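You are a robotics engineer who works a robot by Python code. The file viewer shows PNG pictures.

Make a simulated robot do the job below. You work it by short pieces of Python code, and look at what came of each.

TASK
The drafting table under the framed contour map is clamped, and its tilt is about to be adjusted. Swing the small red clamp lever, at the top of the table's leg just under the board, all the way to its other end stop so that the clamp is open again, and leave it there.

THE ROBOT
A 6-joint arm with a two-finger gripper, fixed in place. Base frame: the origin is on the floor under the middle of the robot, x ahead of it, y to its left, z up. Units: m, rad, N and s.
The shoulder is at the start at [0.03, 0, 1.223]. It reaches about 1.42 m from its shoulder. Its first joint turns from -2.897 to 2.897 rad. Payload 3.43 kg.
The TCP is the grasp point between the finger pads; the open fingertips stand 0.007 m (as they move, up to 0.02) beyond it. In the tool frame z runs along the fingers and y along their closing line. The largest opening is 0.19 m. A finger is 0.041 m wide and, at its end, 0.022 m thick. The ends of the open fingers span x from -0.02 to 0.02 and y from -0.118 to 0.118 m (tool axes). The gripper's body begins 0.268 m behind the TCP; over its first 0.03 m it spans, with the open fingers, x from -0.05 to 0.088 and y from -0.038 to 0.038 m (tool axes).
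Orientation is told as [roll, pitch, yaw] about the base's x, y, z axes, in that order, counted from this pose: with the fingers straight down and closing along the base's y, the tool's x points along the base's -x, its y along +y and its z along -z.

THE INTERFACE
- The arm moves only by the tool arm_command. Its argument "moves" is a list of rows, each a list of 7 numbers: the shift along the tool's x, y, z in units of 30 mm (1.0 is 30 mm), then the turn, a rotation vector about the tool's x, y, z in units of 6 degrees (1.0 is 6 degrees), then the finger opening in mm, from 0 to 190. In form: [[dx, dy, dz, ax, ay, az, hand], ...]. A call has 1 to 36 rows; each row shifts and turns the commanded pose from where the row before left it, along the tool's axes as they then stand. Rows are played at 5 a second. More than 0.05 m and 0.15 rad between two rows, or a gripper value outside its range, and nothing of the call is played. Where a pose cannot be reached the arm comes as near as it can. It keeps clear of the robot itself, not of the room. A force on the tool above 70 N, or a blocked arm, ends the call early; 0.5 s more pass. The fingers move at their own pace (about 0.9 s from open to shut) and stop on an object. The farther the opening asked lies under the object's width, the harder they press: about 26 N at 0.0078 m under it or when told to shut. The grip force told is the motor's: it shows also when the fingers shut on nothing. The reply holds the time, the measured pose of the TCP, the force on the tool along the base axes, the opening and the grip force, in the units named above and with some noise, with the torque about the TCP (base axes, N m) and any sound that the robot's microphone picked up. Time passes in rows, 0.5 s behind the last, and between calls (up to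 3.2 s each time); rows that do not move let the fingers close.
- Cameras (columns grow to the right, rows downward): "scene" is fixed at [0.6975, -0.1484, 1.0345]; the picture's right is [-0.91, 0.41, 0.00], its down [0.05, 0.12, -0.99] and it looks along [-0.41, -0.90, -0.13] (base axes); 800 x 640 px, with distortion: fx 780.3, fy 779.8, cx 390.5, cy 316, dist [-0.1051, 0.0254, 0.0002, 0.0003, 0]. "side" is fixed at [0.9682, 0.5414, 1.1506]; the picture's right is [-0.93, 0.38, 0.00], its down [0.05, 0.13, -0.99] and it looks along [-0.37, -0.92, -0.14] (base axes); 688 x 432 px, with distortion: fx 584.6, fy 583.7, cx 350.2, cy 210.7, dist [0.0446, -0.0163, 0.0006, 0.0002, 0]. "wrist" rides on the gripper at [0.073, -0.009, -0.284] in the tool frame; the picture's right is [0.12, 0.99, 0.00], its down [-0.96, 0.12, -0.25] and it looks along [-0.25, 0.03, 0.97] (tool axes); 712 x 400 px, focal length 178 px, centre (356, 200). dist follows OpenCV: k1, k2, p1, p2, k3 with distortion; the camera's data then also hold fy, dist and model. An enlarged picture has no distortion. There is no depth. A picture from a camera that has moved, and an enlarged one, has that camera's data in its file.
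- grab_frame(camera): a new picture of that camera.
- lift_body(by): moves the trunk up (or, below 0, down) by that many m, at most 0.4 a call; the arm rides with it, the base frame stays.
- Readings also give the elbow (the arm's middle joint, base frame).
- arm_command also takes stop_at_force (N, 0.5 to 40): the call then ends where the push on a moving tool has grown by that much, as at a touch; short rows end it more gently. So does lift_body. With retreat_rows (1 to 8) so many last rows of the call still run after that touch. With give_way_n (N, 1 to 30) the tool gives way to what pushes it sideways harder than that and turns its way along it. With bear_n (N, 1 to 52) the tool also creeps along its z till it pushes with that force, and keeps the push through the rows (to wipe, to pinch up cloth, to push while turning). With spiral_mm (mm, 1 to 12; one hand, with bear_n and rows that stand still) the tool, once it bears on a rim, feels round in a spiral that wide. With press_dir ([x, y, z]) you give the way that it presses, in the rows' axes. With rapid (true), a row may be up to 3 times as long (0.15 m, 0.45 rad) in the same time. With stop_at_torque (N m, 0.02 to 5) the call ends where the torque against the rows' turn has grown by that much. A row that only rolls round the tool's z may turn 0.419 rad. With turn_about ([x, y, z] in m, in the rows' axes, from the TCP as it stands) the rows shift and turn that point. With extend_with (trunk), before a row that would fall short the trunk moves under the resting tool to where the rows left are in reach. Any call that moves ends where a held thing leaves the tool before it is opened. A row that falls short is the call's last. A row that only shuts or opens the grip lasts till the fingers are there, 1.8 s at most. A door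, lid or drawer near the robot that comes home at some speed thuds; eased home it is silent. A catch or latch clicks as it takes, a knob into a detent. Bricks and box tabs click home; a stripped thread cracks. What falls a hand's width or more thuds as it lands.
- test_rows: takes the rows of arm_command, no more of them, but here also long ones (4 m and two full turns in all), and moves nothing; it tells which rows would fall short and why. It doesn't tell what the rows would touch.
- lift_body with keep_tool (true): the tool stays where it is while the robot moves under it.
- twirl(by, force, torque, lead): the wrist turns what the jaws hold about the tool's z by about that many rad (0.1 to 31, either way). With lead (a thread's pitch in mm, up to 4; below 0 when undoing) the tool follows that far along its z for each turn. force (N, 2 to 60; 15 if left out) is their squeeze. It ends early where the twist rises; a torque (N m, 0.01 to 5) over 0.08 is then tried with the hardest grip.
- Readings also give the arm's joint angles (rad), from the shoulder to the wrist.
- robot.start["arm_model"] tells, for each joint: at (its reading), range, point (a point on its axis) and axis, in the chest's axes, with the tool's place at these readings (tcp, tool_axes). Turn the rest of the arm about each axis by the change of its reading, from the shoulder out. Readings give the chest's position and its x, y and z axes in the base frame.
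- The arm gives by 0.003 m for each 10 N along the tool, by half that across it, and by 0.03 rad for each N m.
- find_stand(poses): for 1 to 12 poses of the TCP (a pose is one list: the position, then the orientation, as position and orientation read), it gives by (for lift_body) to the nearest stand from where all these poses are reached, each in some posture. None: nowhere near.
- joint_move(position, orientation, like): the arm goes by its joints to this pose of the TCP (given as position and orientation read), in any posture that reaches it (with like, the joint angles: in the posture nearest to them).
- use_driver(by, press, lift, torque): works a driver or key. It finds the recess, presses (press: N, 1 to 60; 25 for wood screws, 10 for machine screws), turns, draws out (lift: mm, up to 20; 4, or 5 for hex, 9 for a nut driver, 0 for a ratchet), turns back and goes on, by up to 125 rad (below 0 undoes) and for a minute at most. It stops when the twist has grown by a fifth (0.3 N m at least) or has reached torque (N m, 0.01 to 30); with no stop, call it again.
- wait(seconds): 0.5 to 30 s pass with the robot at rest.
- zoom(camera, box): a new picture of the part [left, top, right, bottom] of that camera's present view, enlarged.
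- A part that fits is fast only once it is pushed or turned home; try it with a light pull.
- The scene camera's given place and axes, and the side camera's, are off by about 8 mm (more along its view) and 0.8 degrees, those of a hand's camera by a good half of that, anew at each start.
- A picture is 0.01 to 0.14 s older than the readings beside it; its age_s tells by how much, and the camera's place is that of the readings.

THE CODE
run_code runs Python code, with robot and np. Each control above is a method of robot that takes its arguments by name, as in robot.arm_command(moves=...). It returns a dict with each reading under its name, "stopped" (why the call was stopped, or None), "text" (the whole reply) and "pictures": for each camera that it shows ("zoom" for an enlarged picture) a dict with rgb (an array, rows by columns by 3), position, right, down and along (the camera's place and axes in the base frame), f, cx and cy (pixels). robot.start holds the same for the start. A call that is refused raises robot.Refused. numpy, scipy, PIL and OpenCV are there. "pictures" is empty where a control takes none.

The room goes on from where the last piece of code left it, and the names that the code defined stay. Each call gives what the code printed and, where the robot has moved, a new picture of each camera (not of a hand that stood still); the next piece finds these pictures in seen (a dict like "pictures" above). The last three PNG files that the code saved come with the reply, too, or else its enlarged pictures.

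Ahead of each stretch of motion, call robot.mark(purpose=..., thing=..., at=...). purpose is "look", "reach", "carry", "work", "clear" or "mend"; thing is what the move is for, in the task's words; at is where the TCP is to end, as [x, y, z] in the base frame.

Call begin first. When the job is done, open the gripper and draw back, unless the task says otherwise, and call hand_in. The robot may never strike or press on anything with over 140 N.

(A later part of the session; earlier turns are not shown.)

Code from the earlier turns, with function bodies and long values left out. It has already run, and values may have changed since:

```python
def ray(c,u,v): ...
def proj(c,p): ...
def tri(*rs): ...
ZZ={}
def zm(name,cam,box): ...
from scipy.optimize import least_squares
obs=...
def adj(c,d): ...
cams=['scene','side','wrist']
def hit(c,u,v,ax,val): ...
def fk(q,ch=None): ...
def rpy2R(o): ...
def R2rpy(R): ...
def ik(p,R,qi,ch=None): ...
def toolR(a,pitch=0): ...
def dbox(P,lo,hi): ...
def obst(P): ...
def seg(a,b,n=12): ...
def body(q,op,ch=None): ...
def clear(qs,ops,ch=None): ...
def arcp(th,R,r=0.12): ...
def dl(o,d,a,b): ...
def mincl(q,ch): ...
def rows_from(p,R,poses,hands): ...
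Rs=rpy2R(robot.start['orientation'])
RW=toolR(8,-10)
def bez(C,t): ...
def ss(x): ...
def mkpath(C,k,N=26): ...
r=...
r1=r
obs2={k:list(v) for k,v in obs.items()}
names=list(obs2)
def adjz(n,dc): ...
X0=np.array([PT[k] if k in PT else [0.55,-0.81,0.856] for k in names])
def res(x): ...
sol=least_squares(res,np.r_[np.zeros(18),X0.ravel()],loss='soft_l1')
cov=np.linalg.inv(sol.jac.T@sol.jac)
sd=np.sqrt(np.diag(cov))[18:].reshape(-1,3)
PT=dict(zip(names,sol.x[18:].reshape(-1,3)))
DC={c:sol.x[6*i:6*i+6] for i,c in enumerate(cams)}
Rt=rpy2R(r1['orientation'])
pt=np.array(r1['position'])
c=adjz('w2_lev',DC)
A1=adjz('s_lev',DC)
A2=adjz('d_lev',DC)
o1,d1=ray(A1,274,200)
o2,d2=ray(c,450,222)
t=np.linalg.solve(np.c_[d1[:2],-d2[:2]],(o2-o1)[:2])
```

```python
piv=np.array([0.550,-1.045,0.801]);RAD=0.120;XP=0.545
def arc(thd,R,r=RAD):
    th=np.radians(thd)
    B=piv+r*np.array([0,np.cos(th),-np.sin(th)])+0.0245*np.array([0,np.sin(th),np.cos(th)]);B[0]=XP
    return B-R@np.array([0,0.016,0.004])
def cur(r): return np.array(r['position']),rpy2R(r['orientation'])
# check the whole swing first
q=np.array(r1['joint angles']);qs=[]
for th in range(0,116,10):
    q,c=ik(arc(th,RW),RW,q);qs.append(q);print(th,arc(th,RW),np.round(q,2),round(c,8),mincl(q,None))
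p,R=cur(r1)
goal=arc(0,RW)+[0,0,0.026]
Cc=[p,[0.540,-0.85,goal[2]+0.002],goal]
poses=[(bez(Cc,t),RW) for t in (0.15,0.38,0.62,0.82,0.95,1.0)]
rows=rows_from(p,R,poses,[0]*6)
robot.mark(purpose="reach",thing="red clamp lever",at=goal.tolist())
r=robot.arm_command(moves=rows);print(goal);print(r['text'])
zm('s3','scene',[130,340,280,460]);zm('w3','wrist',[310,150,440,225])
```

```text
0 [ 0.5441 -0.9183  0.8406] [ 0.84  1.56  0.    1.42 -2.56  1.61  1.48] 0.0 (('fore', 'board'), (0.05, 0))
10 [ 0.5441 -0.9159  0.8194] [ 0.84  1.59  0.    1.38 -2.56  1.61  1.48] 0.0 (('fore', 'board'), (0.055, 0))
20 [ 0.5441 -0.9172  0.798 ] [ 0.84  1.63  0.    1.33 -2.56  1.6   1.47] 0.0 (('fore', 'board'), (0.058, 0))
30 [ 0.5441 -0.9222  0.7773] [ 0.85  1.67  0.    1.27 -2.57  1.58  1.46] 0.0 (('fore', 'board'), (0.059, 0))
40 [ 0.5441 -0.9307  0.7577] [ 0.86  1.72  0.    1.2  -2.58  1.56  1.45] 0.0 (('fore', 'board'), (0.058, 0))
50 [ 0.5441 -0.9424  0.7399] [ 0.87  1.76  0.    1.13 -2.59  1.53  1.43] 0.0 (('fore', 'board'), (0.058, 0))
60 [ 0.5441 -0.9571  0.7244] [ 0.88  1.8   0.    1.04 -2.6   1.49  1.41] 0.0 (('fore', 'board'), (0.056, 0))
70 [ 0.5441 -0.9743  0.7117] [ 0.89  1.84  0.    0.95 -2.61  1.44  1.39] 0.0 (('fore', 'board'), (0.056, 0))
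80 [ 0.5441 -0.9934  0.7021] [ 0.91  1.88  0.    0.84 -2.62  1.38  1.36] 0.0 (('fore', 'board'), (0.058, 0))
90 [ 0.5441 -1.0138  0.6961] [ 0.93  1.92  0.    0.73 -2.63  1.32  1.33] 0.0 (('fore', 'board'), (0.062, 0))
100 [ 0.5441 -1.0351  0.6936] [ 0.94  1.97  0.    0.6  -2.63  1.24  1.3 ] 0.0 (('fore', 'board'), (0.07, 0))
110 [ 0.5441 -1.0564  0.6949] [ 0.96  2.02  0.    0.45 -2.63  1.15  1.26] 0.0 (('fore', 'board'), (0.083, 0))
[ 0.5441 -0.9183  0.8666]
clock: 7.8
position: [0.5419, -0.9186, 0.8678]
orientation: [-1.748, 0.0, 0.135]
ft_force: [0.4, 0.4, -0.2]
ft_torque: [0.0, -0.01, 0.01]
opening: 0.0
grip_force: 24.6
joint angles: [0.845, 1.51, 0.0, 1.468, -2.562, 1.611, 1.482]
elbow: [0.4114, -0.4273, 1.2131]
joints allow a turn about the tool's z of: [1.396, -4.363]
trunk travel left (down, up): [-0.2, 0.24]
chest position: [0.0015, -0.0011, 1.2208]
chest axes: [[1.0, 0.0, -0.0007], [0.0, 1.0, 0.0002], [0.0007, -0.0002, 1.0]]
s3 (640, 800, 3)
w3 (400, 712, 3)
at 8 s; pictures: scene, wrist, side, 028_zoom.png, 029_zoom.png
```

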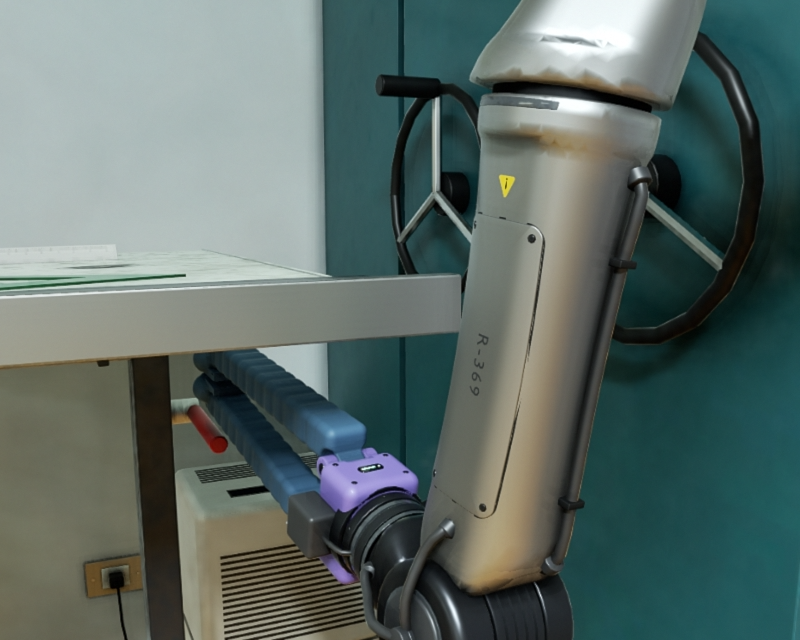

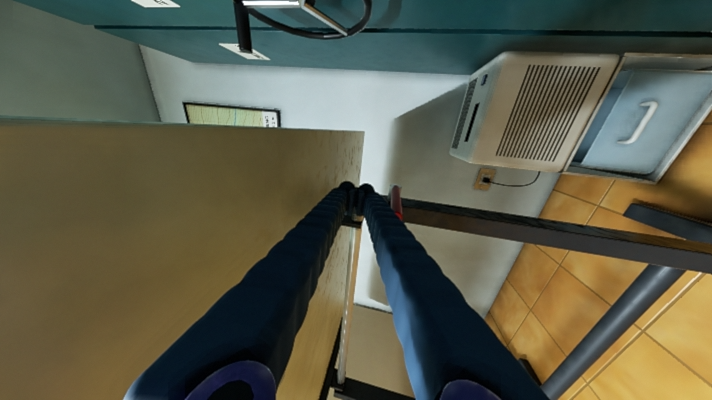

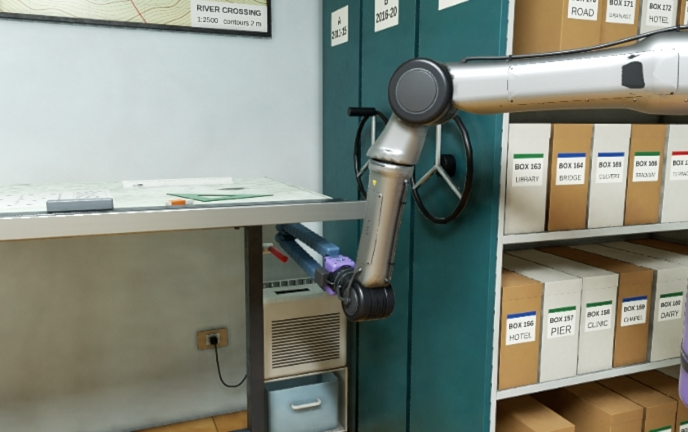

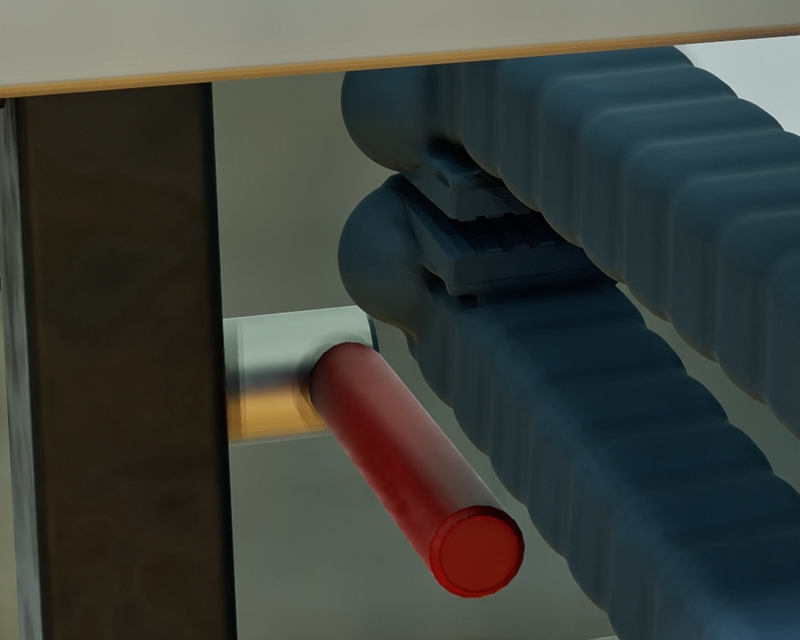

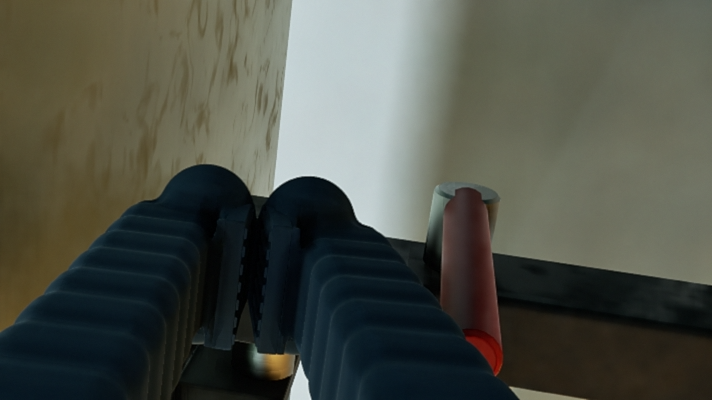

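```python
r2=r;XP=0.544
p,R=cur(r2);R=RW
a0=arc(0,RW)
zs=[0.864,0.860,0.8575,0.855,0.8525,0.850,0.8475,0.845,0.842]
pts=[np.array([p[0]+(a0[0]-p[0])*(i+1)/len(zs),a0[1],z]) for i,z in enumerate(zs)]
ths=[1,3,5.5]+list(np.arange(9,76,3.0))
pts+=[arc(t,RW) for t in ths]
rows=rows_from(p,RW,[(x,RW) for x in pts],[0]*len(pts));print(len(rows),ths[-1])
robot.mark(purpose="work",thing="red clamp lever",at=pts[-1].tolist())
r=robot.arm_command(moves=rows,stop_at_force=15);print(pts[-1]);print(r['text'])
zm('s4','scene',[110,370,330,546]);zm('w4','wrist',[270,140,450,250])
```

```text
35 75.0
[ 0.5431 -0.9836  0.7065]
clock: 16.4
position: [0.5409, -0.9647, 0.719]
orientation: [-1.744, -0.003, 0.141]
ft_force: [-1.8, 3.7, 4.4]
ft_torque: [0.05, 0.04, -0.02]
opening: 0.0
grip_force: 24.5
joint angles: [0.888, 1.812, 0.0, 1.009, -2.604, 1.47, 1.408]
elbow: [0.3745, -0.4223, 1.0434]
joints allow a turn about the tool's z of: [1.571, -4.363]
trunk travel left (down, up): [-0.2, 0.24]
chest position: [0.0013, -0.0007, 1.2207]
chest axes: [[1.0, 0.0, -0.0005], [0.0, 1.0, -0.0001], [0.0005, 0.0001, 1.0]]
heard: click
stopped in row 34: the force on the tool changed by as much as was asked; the commanded pose now lies on the row's line, as far along as the tool got
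s4 (640, 800, 3)
w4 (400, 712, 3)
at 16 s; pictures: scene, wrist, side, 032_zoom.png, 033_zoom.png
```

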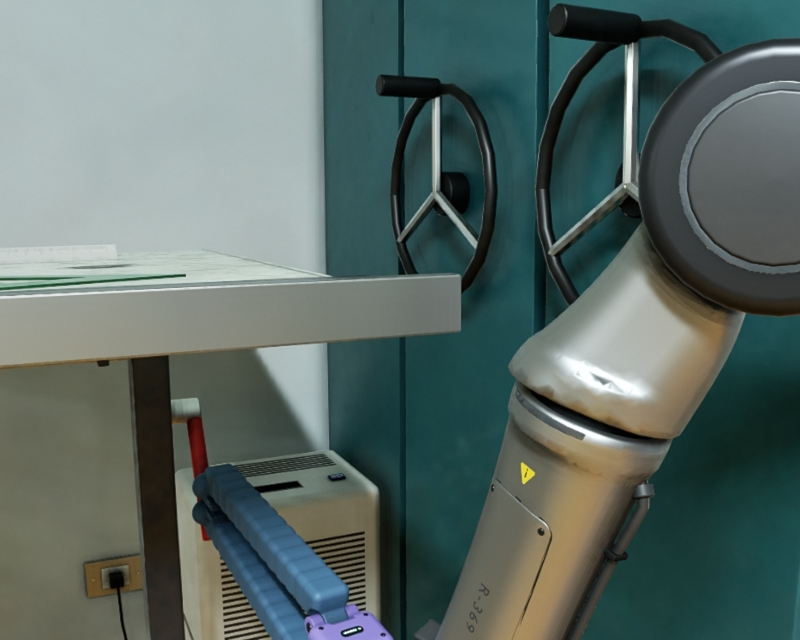

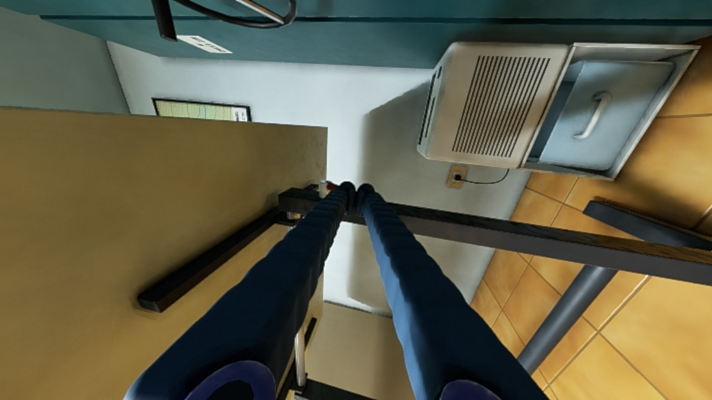

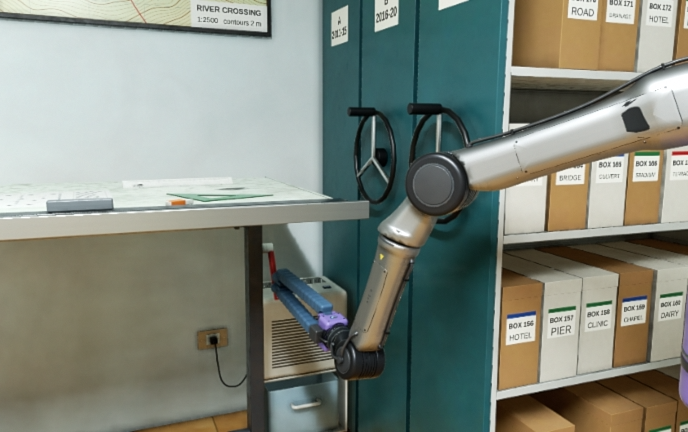

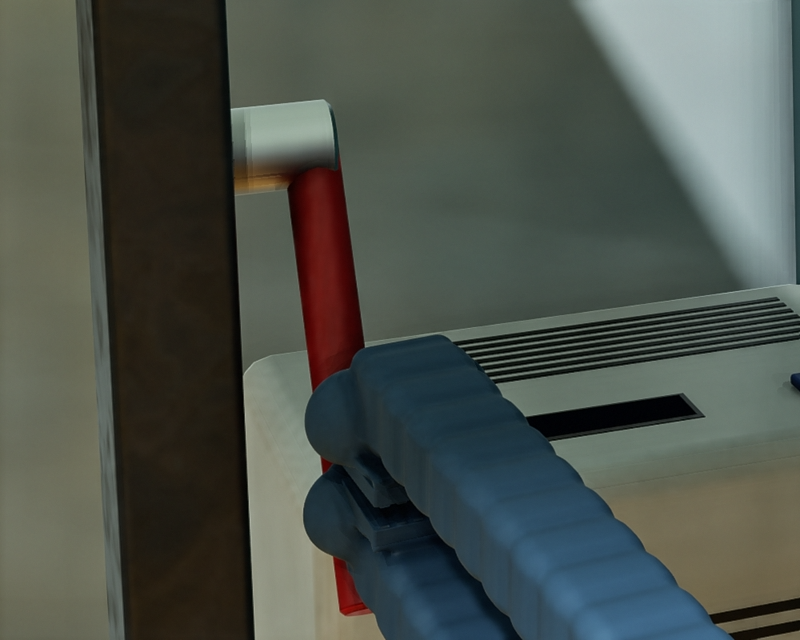

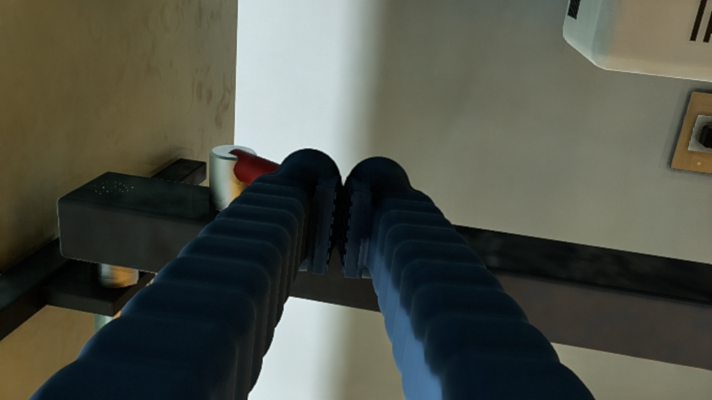

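```python
r3=r
zm('s5','scene',[160,470,280,566]);zm('d5','side',[240,230,330,320])
for n in('s4','s5','d5'):
    c=adj(ZZ[n],DC[ZZ[n]['cam']])
    print(n,[(th,np.round(proj(c,piv+0.147*np.array([0,np.cos(np.radians(th)),-np.sin(np.radians(th))])+0.009*np.array([0,np.sin(np.radians(th)),np.cos(np.radians(th))]))).tolist()) for th in (55,60,65,70,75,80,90)])
```

```text
s5 (640, 800, 3)
d5 (433, 688, 3)
s4 [(55, [378.0, 589.0]), (60, [373.0, 600.0]), (65, [366.0, 607.0]), (70, [360.0, 610.0]), (75, [353.0, 609.0]), (80, [346.0, 605.0]), (90, [332.0, 586.0])]
s5 [(55, [357.0, 422.0]), (60, [347.0, 441.0]), (65, [336.0, 453.0]), (70, [324.0, 459.0]), (75, [312.0, 457.0]), (80, [299.0, 449.0]), (90, [274.0, 416.0])]
d5 [(55, [317.0, 318.0]), (60, [312.0, 326.0]), (65, [307.0, 332.0]), (70, [302.0, 336.0]), (75, [296.0, 338.0]), (80, [291.0, 338.0]), (90, [280.0, 332.0])]
at 16 s; pictures: 035_zoom.png, 036_zoom.png
```

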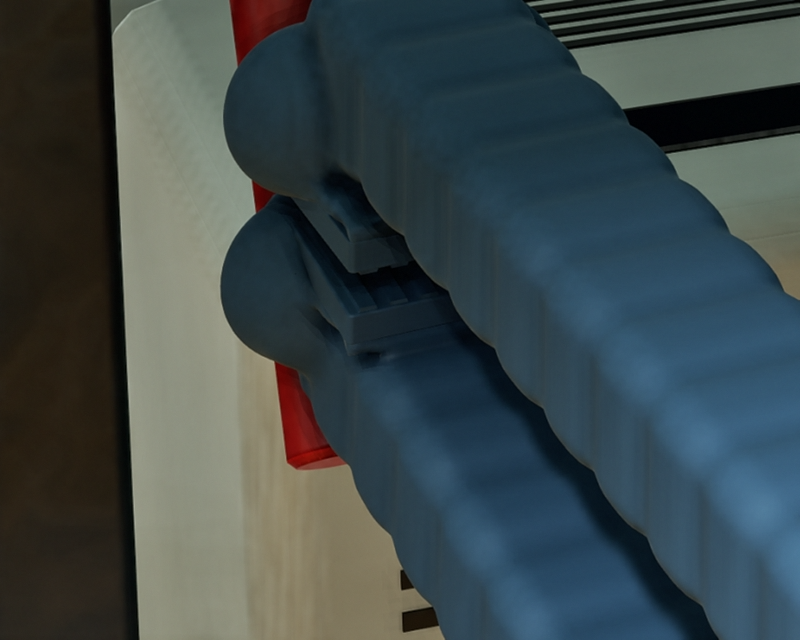

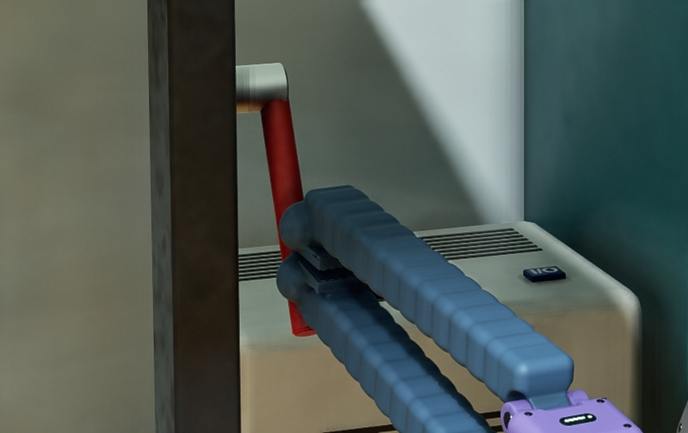

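```python
p,R=cur(r3)
ths=np.arange(50,80,0.1);th0=ths[np.argmin([np.linalg.norm((arc(t,RW)-p)[1:]) for t in ths])];print(th0,arc(th0,RW)-p)
off=p-arc(th0,RW)
pts=[arc(th0+0.6*(i+1),RW)+off for i in range(20)]
rows=rows_from(p,RW,[(x,RW) for x in pts],[0]*len(pts))
robot.mark(purpose="work",thing="red clamp lever",at=pts[4].tolist())
r=robot.arm_command(moves=rows,stop_at_force=20);print(r['text'])
zm('s6','scene',[160,470,280,566]);zm('d6','side',[240,230,330,320])
```

```text
64.30000000000021 [ 0.0022  0.0005 -0.0004]
clock: 18.5
position: [0.541, -0.9647, 0.7186]
orientation: [-1.743, -0.004, 0.145]
ft_force: [-2.1, 5.6, 4.4]
ft_torque: [0.11, 0.03, 0.04]
opening: 0.0
grip_force: 24.8
joint angles: [0.892, 1.812, 0.0, 1.012, -2.611, 1.47, 1.414]
elbow: [0.3702, -0.4227, 1.0422]
joints allow a turn about the tool's z of: [1.571, -4.363]
trunk travel left (down, up): [-0.2, 0.24]
chest position: [0.0012, -0.0005, 1.2207]
chest axes: [[1.0, 0.0, -0.0005], [0.0, 1.0, -0.0003], [0.0005, 0.0003, 1.0]]
stopped in row 8: the force on the tool changed by as much as was asked; the commanded pose now lies on the row's line, as far along as the tool got
s6 (640, 800, 3)
d6 (433, 688, 3)
at 19 s; pictures: scene, wrist, side, 038_zoom.png, 039_zoom.png
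```

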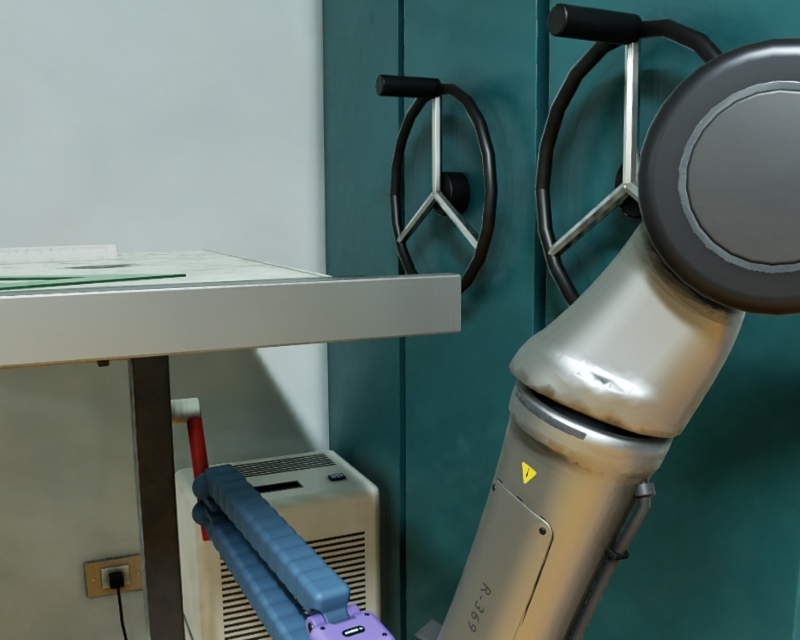

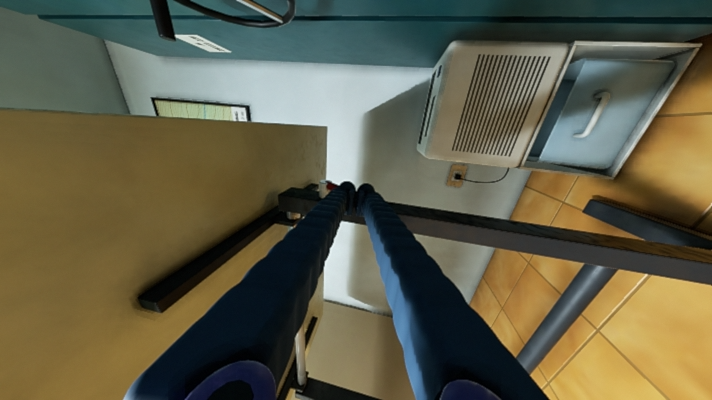

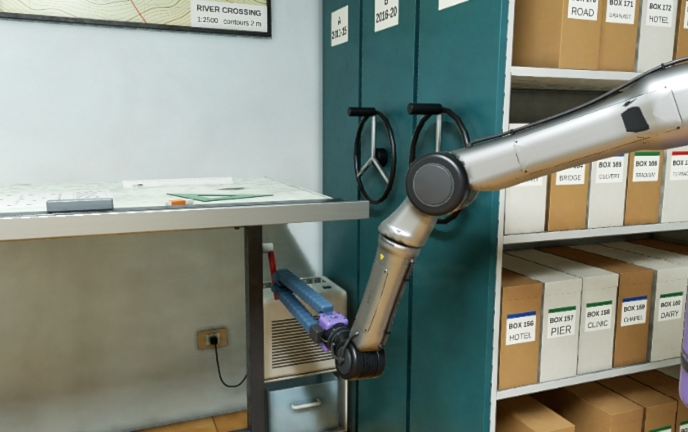

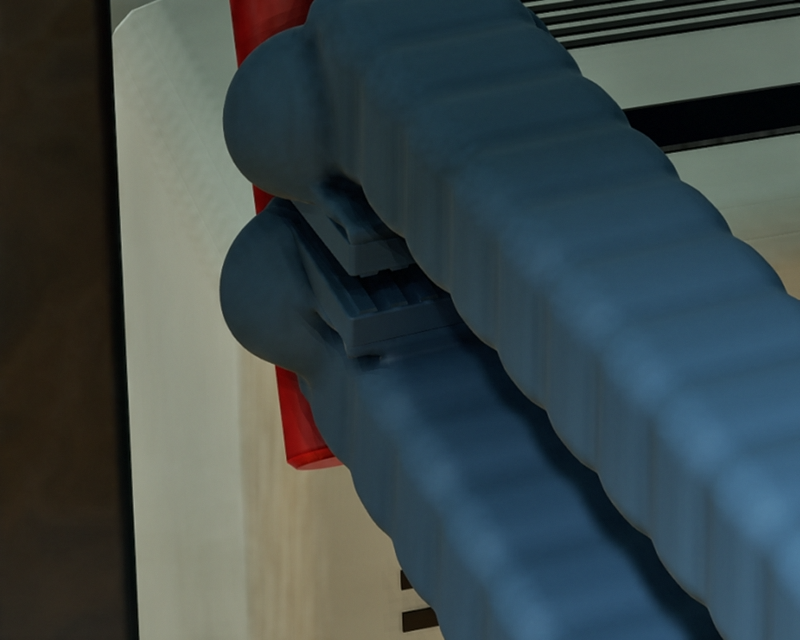

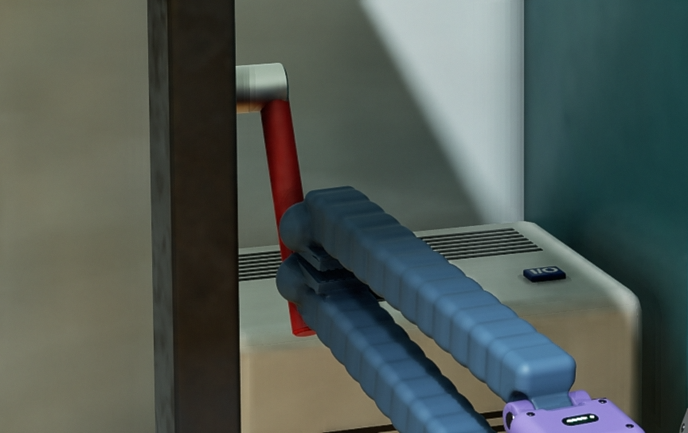

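```python
p,R=cur(r)
goal=np.array([0.52,-0.76,0.75])
ts=[0.04,0.13,0.27,0.43,0.59,0.74,0.87,0.96,1.0]
Cc=[p,p+[-0.005,0.07,0.025],goal]
poses=[(bez(Cc,t),RW) for t in ts]
hands=[0,0,0,40,90,140,190,190,190]
q=np.array(r['joint angles']);qs=[]
for pp,RR in poses:
    q,c=ik(pp,RR,q);qs.append(q)
print(clear(qs,[h/1000 for h in hands]))
rows=rows_from(p,RW,poses,hands)
robot.mark(purpose="clear",thing="red clamp lever",at=goal.tolist())
r=robot.arm_command(moves=rows);print(r['text'])
zm('s7','scene',[160,470,280,566]);zm('w7','wrist',[290,150,420,225]);zm('d7','side',[240,230,330,320])
```

```text
[(('fing', 'leg'), (0.043, 0)), (('fore', 'board'), (0.056, 0)), (('fing', 'board'), (0.064, 8)), (('upper', 'board'), (0.129, 0)), (('upper', 'wheel'), (0.133, 0)), (('upper', 'shelf'), (0.143, 0))]
clock: 20.7
position: [0.5216, -0.7637, 0.7484]
orientation: [-1.742, 0.004, 0.14]
ft_force: [-0.1, -0.7, -0.3]
ft_torque: [-0.03, 0.0, -0.02]
opening: 0.1898
grip_force: 0.0
joint angles: [0.691, 1.688, 0.0, 1.553, -2.391, 1.817, 1.637]
elbow: [0.4622, -0.3599, 1.1135]
joints allow a turn about the tool's z of: [1.222, -4.538]
trunk travel left (down, up): [-0.2, 0.24]
chest position: [0.0012, -0.0, 1.2206]
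chest axes: [[1.0, 0.0, -0.0009], [0.0, 1.0, 0.0], [0.0009, 0.0, 1.0]]
s7 (640, 800, 3)
w7 (400, 712, 3)
d7 (433, 688, 3)
at 21 s; pictures: scene, wrist, side, 042_zoom.png, 043_zoom.png, 044_zoom.png
```

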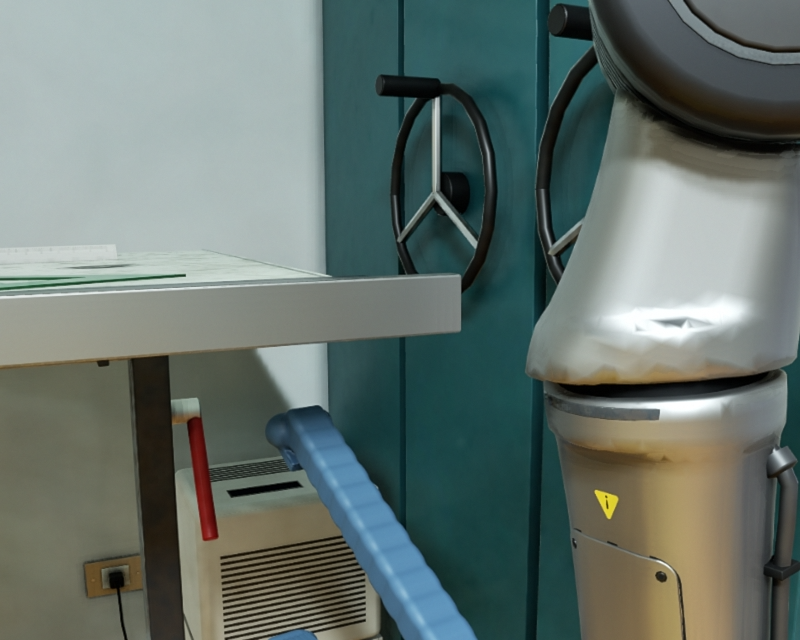

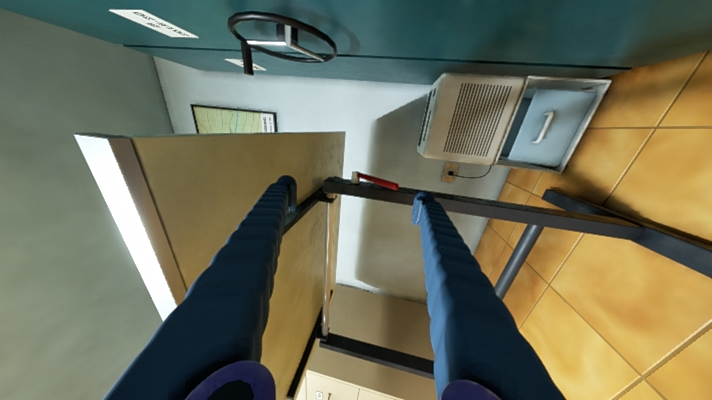

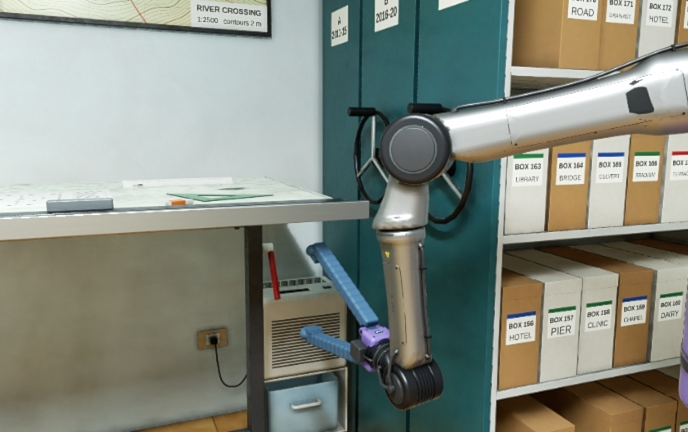

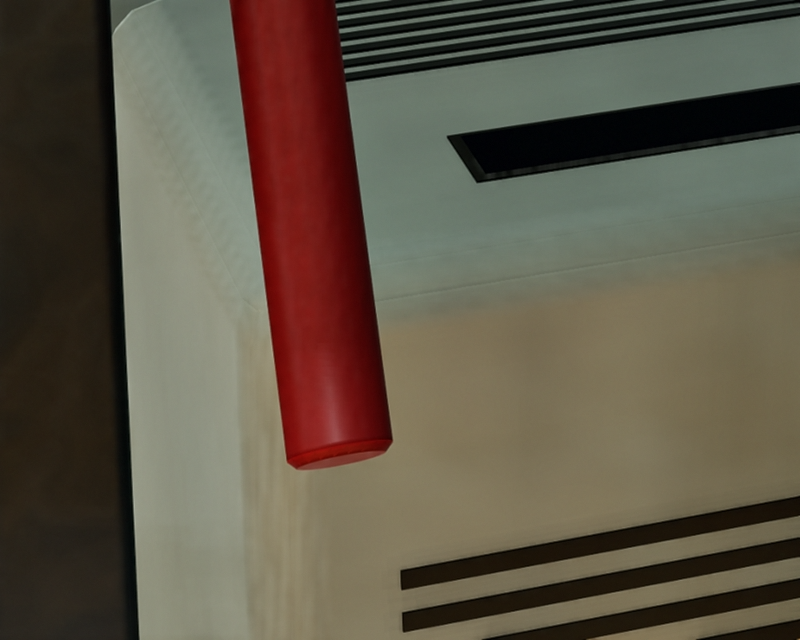

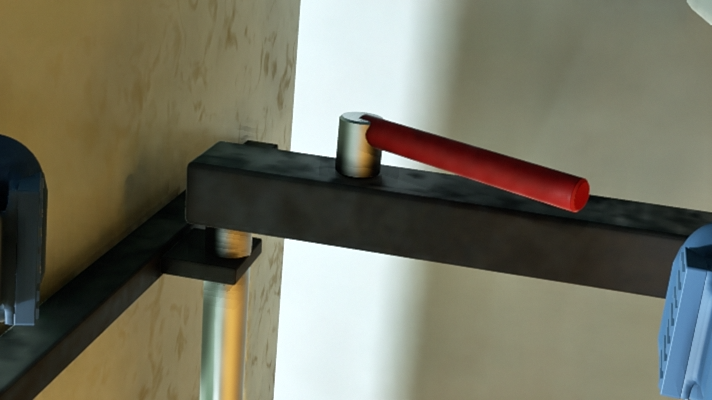

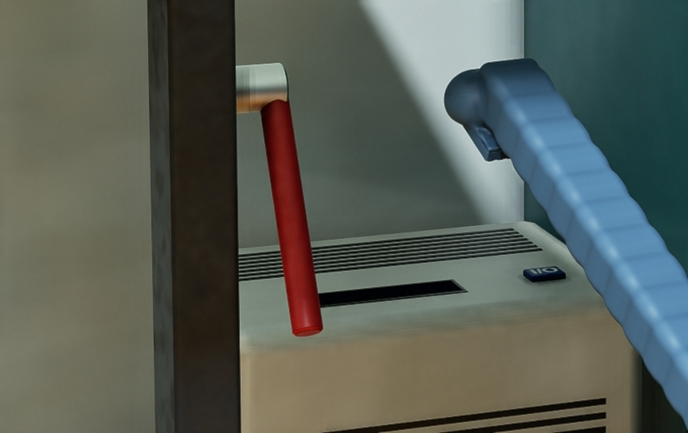

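Request:
hand_in()

```text
Handed in.
```

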